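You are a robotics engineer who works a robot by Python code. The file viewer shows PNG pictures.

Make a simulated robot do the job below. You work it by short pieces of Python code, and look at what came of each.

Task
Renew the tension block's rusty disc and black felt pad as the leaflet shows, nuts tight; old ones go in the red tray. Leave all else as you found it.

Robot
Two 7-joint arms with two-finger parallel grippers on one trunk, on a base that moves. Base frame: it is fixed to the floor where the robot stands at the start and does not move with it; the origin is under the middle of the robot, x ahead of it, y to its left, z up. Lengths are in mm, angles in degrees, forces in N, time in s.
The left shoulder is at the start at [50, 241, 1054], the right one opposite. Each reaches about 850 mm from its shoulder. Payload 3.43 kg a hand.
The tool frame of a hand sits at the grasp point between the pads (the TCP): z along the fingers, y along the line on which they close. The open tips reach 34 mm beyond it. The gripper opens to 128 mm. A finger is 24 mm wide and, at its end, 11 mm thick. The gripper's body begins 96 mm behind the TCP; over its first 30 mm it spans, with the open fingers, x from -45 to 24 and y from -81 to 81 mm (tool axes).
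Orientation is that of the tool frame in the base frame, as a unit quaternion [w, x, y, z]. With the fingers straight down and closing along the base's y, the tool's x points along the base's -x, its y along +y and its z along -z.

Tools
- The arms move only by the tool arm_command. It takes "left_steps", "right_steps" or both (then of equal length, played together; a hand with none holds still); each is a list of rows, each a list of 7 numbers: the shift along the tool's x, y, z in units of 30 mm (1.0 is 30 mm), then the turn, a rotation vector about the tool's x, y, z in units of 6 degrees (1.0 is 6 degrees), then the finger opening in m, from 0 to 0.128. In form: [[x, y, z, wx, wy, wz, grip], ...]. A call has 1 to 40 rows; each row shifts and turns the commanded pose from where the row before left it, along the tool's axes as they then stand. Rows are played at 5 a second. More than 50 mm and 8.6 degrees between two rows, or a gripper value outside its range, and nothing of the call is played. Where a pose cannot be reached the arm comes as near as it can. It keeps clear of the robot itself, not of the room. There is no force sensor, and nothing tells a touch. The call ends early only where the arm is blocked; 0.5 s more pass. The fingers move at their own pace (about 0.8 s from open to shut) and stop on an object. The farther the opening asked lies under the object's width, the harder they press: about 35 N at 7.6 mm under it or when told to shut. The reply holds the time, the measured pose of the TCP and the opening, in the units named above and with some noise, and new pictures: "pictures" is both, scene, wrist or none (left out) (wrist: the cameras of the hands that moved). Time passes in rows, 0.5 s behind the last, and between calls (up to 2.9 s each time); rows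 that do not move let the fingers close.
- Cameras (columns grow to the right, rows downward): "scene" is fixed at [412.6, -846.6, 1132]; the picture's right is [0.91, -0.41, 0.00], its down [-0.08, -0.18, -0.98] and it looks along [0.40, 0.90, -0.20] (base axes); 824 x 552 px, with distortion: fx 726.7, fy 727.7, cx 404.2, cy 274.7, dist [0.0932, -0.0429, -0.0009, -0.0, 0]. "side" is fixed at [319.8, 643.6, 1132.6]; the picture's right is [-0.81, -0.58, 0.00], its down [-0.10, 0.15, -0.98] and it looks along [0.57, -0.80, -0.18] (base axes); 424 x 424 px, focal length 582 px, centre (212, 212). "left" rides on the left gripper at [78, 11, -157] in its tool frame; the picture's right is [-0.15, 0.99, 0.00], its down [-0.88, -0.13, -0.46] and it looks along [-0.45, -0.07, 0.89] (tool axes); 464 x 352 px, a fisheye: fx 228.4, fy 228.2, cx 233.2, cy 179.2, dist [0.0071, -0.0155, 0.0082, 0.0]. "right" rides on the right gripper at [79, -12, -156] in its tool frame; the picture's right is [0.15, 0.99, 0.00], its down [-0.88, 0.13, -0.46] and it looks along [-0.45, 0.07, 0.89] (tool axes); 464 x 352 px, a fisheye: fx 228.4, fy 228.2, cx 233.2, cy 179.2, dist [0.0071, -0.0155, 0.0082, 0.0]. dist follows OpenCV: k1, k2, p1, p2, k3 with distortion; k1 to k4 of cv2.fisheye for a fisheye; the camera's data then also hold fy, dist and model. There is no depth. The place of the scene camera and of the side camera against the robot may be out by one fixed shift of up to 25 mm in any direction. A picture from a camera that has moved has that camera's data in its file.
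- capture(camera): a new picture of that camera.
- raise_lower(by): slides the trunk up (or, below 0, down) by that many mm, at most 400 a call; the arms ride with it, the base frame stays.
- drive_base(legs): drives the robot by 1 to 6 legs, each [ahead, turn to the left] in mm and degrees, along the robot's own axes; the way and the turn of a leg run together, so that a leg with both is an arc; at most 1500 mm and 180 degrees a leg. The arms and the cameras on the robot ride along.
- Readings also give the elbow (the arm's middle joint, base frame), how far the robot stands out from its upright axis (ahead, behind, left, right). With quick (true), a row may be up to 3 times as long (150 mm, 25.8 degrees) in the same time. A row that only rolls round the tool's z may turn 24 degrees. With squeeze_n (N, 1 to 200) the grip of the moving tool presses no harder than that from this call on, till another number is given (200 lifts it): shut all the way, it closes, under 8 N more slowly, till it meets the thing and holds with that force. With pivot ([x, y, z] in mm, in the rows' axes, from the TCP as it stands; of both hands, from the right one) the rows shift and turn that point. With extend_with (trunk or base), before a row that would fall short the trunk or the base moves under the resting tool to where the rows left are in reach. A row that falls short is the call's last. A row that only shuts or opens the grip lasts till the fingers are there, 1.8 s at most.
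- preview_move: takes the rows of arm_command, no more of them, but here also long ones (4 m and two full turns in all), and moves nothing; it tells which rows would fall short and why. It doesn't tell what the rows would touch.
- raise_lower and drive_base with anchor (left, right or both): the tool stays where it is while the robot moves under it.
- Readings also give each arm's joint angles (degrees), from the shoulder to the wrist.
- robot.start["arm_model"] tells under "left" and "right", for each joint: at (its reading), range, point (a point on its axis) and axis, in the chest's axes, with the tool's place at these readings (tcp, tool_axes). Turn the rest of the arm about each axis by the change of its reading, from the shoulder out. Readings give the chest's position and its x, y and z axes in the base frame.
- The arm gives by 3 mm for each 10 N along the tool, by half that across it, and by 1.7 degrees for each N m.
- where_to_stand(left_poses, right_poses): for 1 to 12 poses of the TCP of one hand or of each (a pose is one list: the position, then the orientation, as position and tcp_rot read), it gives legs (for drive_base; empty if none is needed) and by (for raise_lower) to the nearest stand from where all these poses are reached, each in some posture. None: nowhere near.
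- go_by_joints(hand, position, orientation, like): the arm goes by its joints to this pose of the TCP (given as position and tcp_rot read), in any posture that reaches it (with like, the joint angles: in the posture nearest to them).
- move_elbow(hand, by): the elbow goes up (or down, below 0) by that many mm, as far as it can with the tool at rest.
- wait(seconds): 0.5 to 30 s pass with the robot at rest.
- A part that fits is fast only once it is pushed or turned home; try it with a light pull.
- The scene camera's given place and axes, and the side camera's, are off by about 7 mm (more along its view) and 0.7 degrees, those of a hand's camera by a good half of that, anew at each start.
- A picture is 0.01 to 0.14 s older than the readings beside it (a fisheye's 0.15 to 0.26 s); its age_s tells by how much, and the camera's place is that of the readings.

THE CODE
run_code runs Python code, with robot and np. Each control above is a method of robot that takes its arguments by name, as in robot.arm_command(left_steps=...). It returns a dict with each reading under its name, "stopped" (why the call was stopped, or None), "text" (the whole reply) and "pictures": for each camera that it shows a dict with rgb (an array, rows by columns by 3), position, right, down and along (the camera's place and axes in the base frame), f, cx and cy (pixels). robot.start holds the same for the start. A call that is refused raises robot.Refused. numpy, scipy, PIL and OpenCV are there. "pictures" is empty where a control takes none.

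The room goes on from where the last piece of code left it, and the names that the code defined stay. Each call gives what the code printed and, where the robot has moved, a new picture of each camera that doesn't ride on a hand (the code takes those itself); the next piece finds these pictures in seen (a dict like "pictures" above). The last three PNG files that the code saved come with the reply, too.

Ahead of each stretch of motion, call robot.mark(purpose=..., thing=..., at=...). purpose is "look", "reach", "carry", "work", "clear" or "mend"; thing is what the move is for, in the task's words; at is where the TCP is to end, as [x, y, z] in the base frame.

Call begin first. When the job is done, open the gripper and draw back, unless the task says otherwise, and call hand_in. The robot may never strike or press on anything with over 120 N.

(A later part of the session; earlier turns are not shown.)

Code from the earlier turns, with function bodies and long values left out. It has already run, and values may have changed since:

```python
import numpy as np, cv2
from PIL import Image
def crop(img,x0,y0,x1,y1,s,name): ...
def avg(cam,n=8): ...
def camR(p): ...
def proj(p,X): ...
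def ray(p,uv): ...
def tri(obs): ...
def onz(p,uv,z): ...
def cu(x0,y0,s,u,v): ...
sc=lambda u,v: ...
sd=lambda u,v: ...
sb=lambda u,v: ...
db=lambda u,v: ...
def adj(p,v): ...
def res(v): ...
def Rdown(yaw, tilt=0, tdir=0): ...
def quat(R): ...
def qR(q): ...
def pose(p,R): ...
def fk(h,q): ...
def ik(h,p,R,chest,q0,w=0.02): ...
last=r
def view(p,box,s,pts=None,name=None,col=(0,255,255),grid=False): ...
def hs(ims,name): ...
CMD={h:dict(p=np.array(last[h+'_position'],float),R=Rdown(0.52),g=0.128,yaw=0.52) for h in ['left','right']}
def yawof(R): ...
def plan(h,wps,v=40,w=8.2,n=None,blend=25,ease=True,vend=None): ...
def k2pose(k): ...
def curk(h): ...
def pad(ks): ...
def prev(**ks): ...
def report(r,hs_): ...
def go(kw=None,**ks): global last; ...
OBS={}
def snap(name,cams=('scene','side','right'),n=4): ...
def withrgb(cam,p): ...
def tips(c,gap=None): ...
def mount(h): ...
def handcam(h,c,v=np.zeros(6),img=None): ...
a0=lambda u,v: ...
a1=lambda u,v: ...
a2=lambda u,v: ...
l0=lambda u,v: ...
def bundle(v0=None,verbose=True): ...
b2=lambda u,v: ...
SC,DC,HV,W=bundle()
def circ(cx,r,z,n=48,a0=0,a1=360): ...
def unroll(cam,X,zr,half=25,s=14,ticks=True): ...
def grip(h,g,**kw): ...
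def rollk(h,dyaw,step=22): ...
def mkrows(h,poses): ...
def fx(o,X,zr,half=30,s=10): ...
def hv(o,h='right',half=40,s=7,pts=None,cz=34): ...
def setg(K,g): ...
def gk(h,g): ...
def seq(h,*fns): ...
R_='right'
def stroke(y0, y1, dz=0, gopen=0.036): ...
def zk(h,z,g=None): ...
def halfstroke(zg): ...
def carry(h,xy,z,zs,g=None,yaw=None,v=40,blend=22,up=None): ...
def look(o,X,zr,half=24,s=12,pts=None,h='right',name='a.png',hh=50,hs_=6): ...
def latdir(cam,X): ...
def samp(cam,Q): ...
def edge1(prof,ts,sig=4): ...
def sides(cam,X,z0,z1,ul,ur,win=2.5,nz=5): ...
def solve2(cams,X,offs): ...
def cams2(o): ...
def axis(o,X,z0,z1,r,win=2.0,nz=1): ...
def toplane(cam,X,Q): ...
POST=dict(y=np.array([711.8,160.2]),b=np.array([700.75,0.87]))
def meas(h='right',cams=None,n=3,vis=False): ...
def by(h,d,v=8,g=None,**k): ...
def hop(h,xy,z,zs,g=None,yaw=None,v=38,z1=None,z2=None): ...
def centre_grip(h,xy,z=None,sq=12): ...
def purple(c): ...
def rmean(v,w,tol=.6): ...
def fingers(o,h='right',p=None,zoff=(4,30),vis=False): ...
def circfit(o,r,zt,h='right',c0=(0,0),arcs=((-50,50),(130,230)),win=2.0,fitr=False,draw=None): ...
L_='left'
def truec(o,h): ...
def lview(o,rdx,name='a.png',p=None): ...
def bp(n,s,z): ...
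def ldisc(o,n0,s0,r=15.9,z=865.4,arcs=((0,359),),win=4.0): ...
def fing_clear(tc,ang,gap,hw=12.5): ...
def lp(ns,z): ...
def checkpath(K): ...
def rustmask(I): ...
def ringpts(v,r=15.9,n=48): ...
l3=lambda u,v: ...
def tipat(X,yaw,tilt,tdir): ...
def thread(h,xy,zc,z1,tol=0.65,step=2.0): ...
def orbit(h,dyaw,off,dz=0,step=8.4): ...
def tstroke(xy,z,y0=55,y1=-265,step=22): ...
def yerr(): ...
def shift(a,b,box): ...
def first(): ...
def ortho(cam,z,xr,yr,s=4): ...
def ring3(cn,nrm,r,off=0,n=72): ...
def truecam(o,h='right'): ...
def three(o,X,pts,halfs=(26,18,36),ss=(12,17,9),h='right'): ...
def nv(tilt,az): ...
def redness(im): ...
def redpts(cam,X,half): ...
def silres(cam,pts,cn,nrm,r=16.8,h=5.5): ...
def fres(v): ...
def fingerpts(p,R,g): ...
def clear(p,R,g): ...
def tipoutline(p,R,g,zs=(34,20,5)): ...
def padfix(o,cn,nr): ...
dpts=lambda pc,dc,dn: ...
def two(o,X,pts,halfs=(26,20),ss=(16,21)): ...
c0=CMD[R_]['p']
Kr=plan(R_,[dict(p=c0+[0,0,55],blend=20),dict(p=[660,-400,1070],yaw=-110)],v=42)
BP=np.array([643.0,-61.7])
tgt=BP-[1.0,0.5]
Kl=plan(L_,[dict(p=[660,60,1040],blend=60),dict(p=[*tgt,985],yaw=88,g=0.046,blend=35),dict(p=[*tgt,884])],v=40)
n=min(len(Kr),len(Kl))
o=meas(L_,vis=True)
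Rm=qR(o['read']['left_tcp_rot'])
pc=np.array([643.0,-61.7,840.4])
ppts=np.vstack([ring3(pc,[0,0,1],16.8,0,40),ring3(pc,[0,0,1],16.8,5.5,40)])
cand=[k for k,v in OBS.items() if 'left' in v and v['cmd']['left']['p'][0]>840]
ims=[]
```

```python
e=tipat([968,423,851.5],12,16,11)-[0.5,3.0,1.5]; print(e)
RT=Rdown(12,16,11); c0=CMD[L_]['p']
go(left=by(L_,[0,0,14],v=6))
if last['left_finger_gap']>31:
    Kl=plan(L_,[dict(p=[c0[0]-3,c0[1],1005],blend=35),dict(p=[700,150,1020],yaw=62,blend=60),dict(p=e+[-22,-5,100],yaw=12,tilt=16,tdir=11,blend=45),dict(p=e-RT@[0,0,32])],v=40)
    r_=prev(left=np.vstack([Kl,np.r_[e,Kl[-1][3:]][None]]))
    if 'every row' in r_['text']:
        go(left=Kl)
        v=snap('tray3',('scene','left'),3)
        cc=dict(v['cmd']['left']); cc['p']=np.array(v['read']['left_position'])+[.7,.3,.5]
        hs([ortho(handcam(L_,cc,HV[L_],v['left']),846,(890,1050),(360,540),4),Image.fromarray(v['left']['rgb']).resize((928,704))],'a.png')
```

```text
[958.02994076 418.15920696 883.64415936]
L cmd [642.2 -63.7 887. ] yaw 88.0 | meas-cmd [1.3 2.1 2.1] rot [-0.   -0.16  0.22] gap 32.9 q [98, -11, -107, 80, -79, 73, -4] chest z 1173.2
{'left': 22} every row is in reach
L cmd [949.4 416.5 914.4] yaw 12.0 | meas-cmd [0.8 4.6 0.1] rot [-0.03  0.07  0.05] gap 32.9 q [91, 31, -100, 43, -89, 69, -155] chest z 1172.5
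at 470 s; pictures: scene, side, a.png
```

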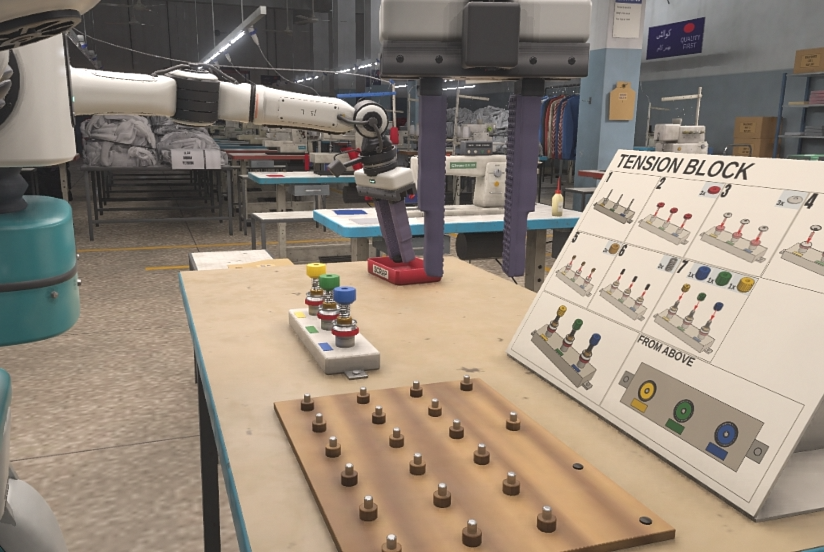

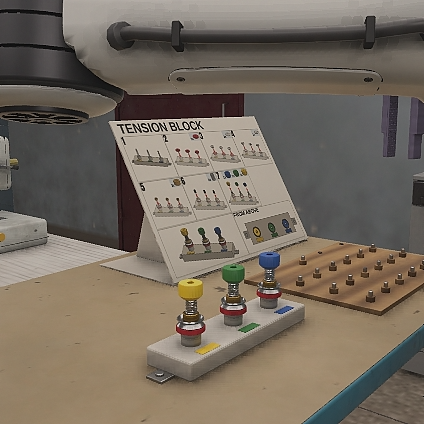

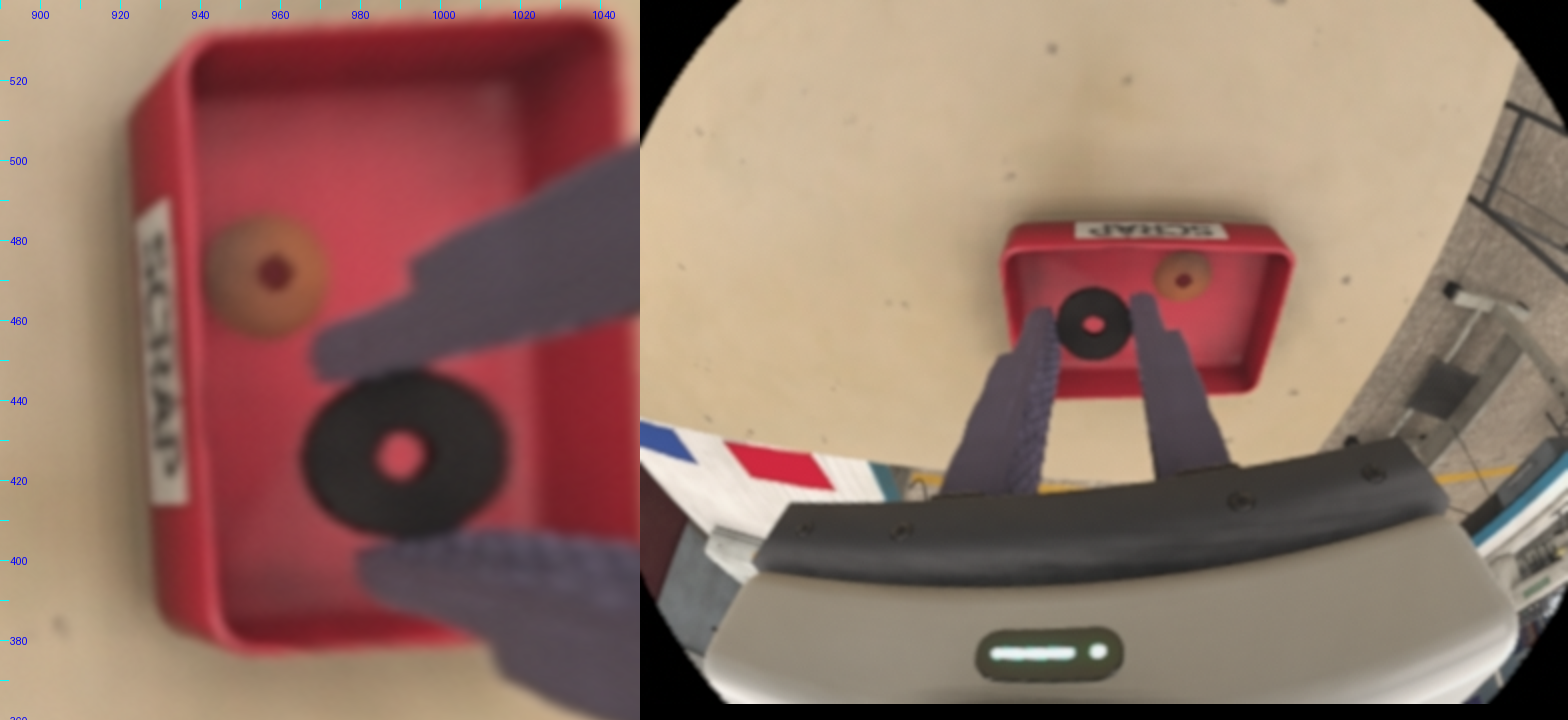

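```python
go(left=plan(L_,[dict(p=e+[1,-1,-0.5])],v=9))
robot.mark(purpose='clear',thing='black felt pad',at=[740,430,1070])
go(dict(squeeze_n=200),left=gk(L_,0.040))
c0=CMD[L_]['p']
Kl=plan(L_,[dict(p=c0-RT@[0,0,60],blend=20),dict(p=[860,425,1010],yaw=25,tilt=10,tdir=11,blend=40)],v=30)
go(left=Kl)
v=snap('tray4',('scene','side','left'),4)
cc=dict(v['cmd']['left']); cc['p']=np.array(v['read']['left_position'])+[.7,.3,.5]
hs([ortho(handcam(L_,cc,HV[L_],v['left']),846,(890,1050),(360,540),4),Image.fromarray(v['left']['rgb']).resize((928,704))],'a.png')
hs([unroll(withrgb(DC,v['side']),POST[k],(860,945),25,8) for k in 'ygb'],'b.png')
hs([unroll(withrgb(SC,v['scene']),POST[k],(860,945),25,8) for k in 'ygb'],'c.png')
```

```text
L cmd [959.  417.2 883.1] yaw 12.0 | meas-cmd [1.8 0.3 1.2] rot [-0.02 -0.04  0.05] gap 32.9 q [87, 26, -100, 35, -88, 66, -159] chest z 1172.5
L cmd [959.  417.2 883.1] yaw 12.0 | meas-cmd [1.8 0.3 1.2] rot [-0.02 -0.04  0.05] gap 40.1 q [87, 26, -100, 35, -88, 66, -159] chest z 1172.5
L cmd [ 860.  425. 1010.] yaw 25.0 | meas-cmd [1.8 1.2 2.7] rot [-0.12  0.1   0.16] gap 40.1 q [104, 46, -101, 70, -86, 84, -132] chest z 1174.8
at 475 s; pictures: scene, side, a.png, b.png, c.png
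```

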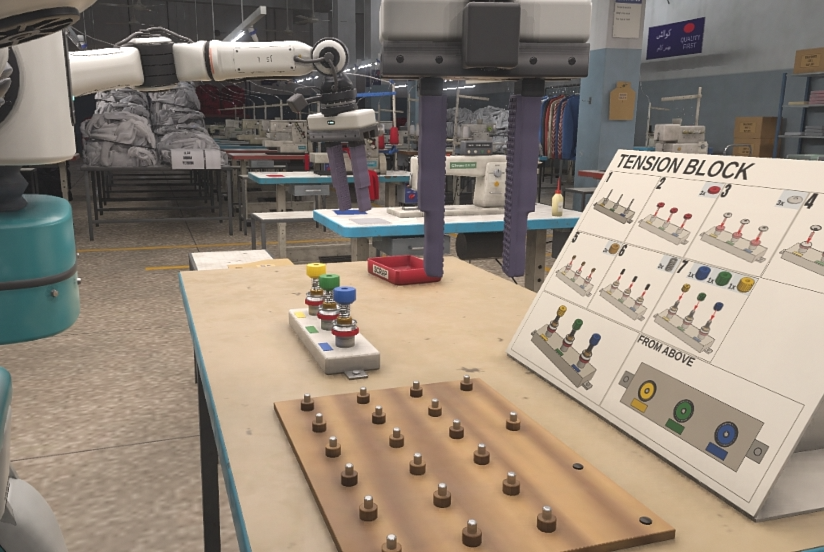

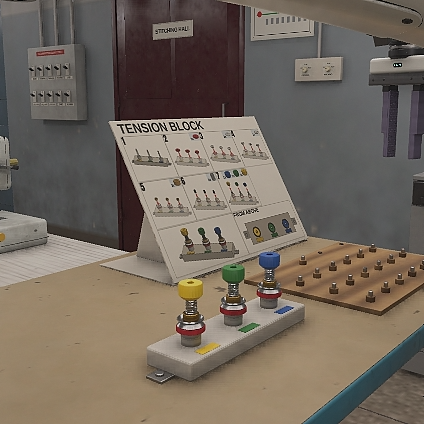

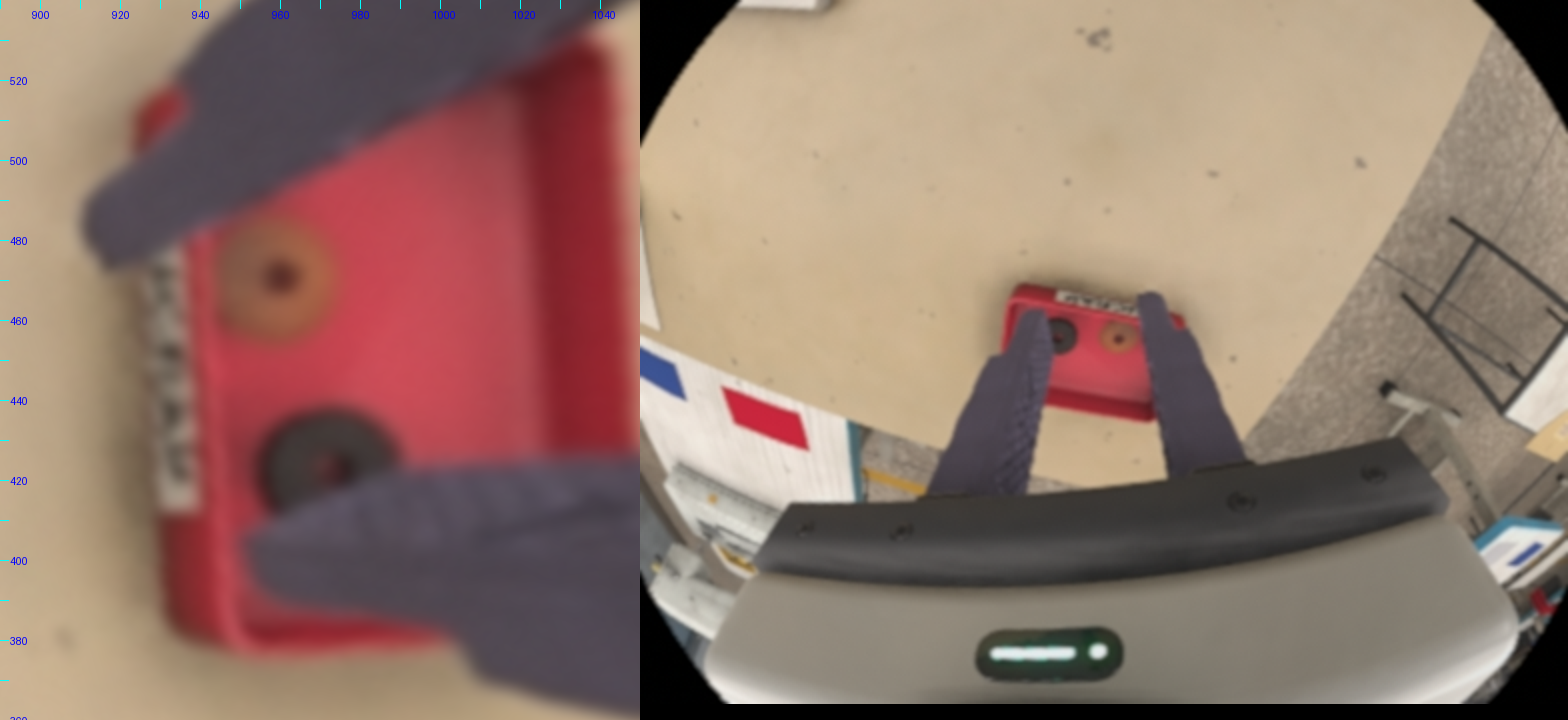

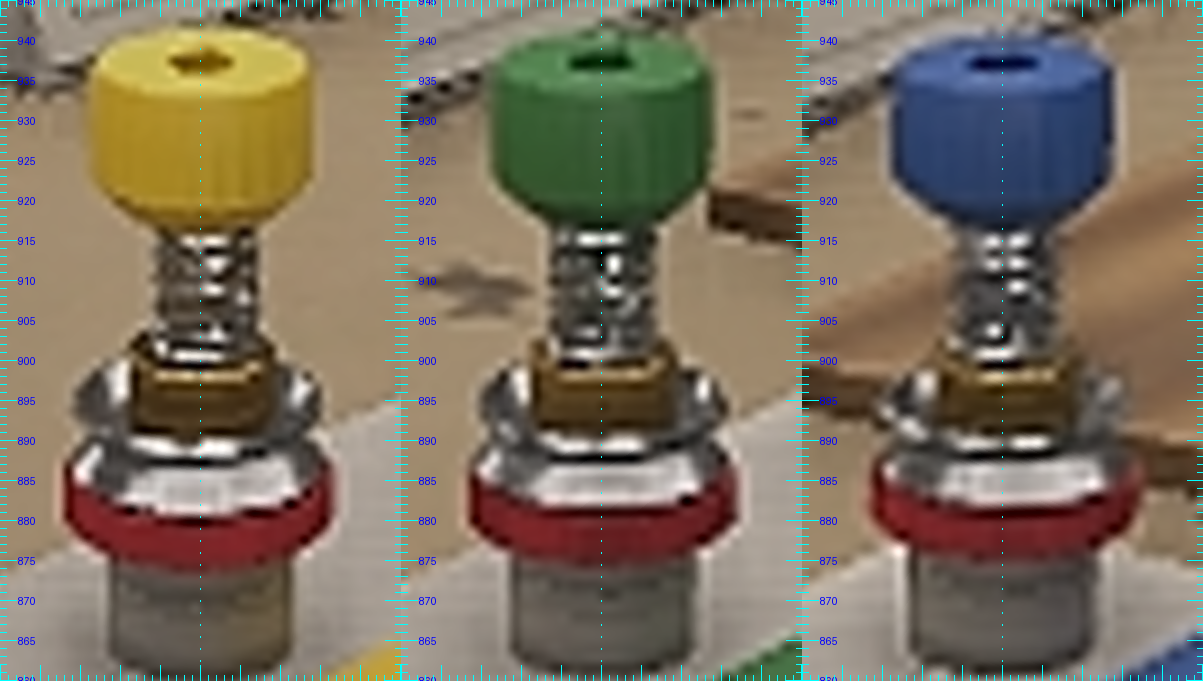

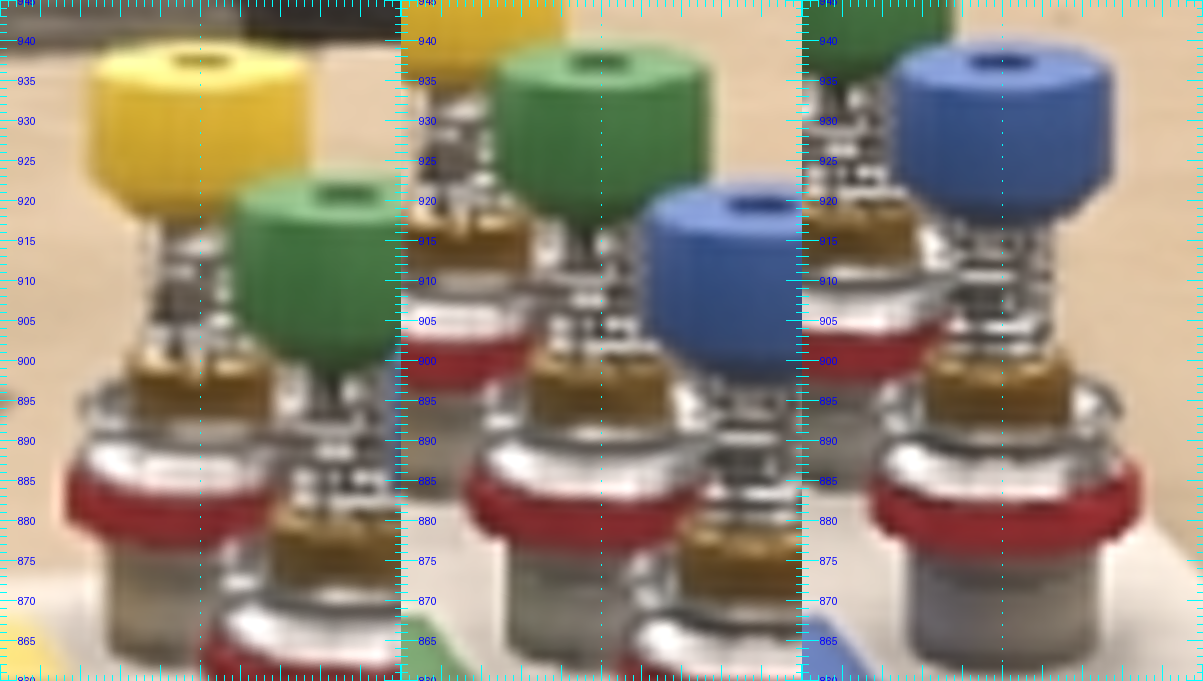

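```python
def crop(im,box,s): 
    return Image.fromarray(im).crop(box).resize(((box[2]-box[0])*s,(box[3]-box[1])*s),Image.BICUBIC)
st=robot.start['pictures']
hs([crop(st['scene']['rgb'],(250,230,700,552),2),crop(v['scene']['rgb'],(250,230,700,552),2)],'a.png')
hs([crop(st['side']['rgb'],(90,110,424,400),2),crop(v['side']['rgb'],(90,110,424,400),2)],'b.png')
print(last['left_finger_gap'],last['right_finger_gap'],last['left_position'],last['right_position'])
```

```text
40.1 43.6 [861.8, 426.2, 1012.7] [656.9, -402.5, 1070.9]
at 475 s; pictures: a.png, b.png
```

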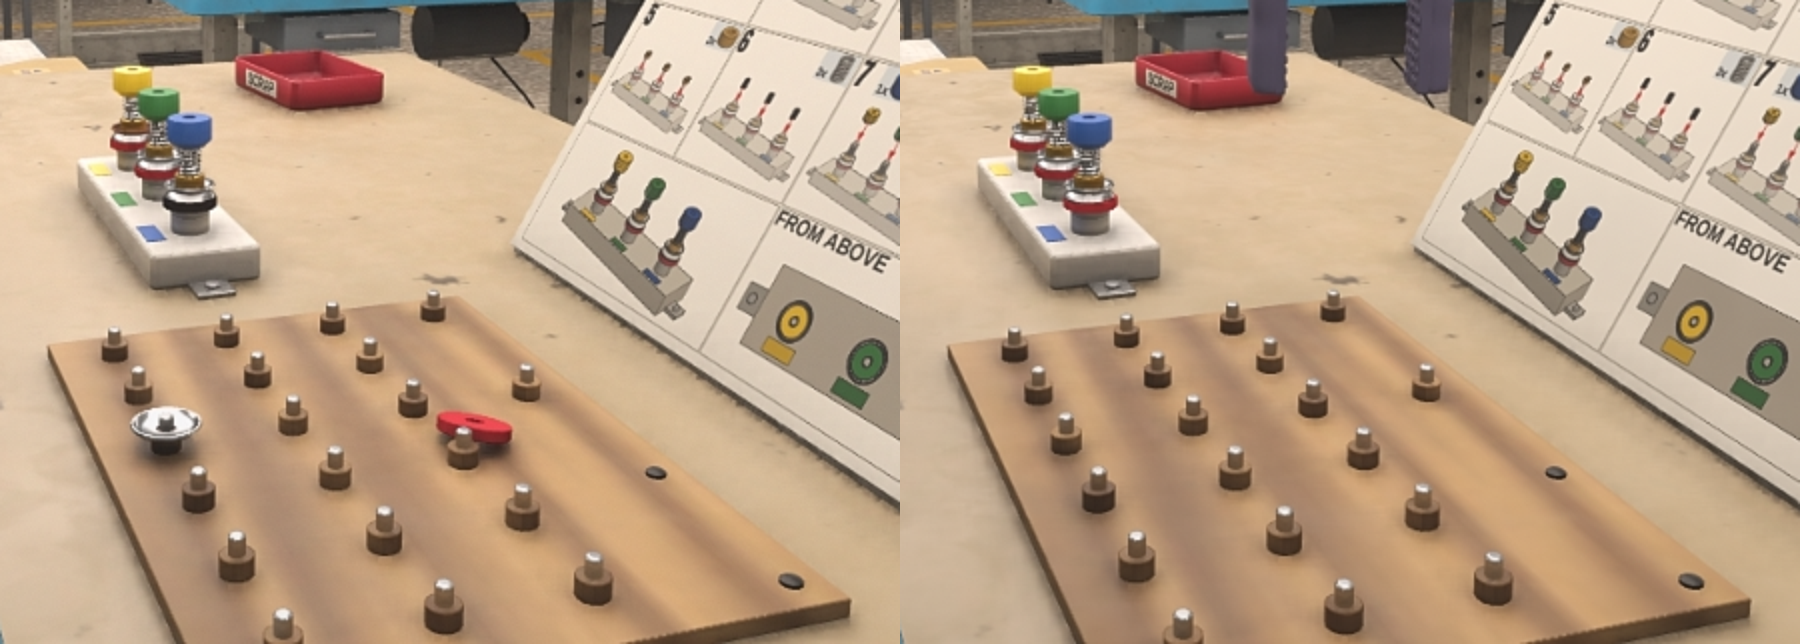

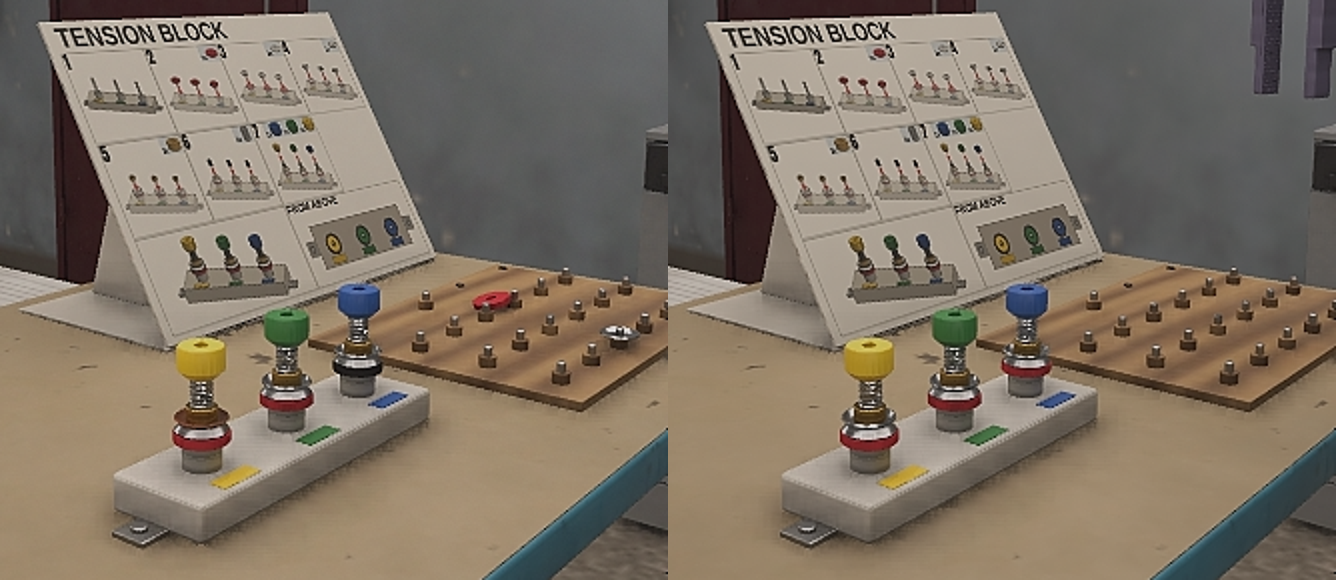

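Request:
hand_in()

```text
Handed in.
```

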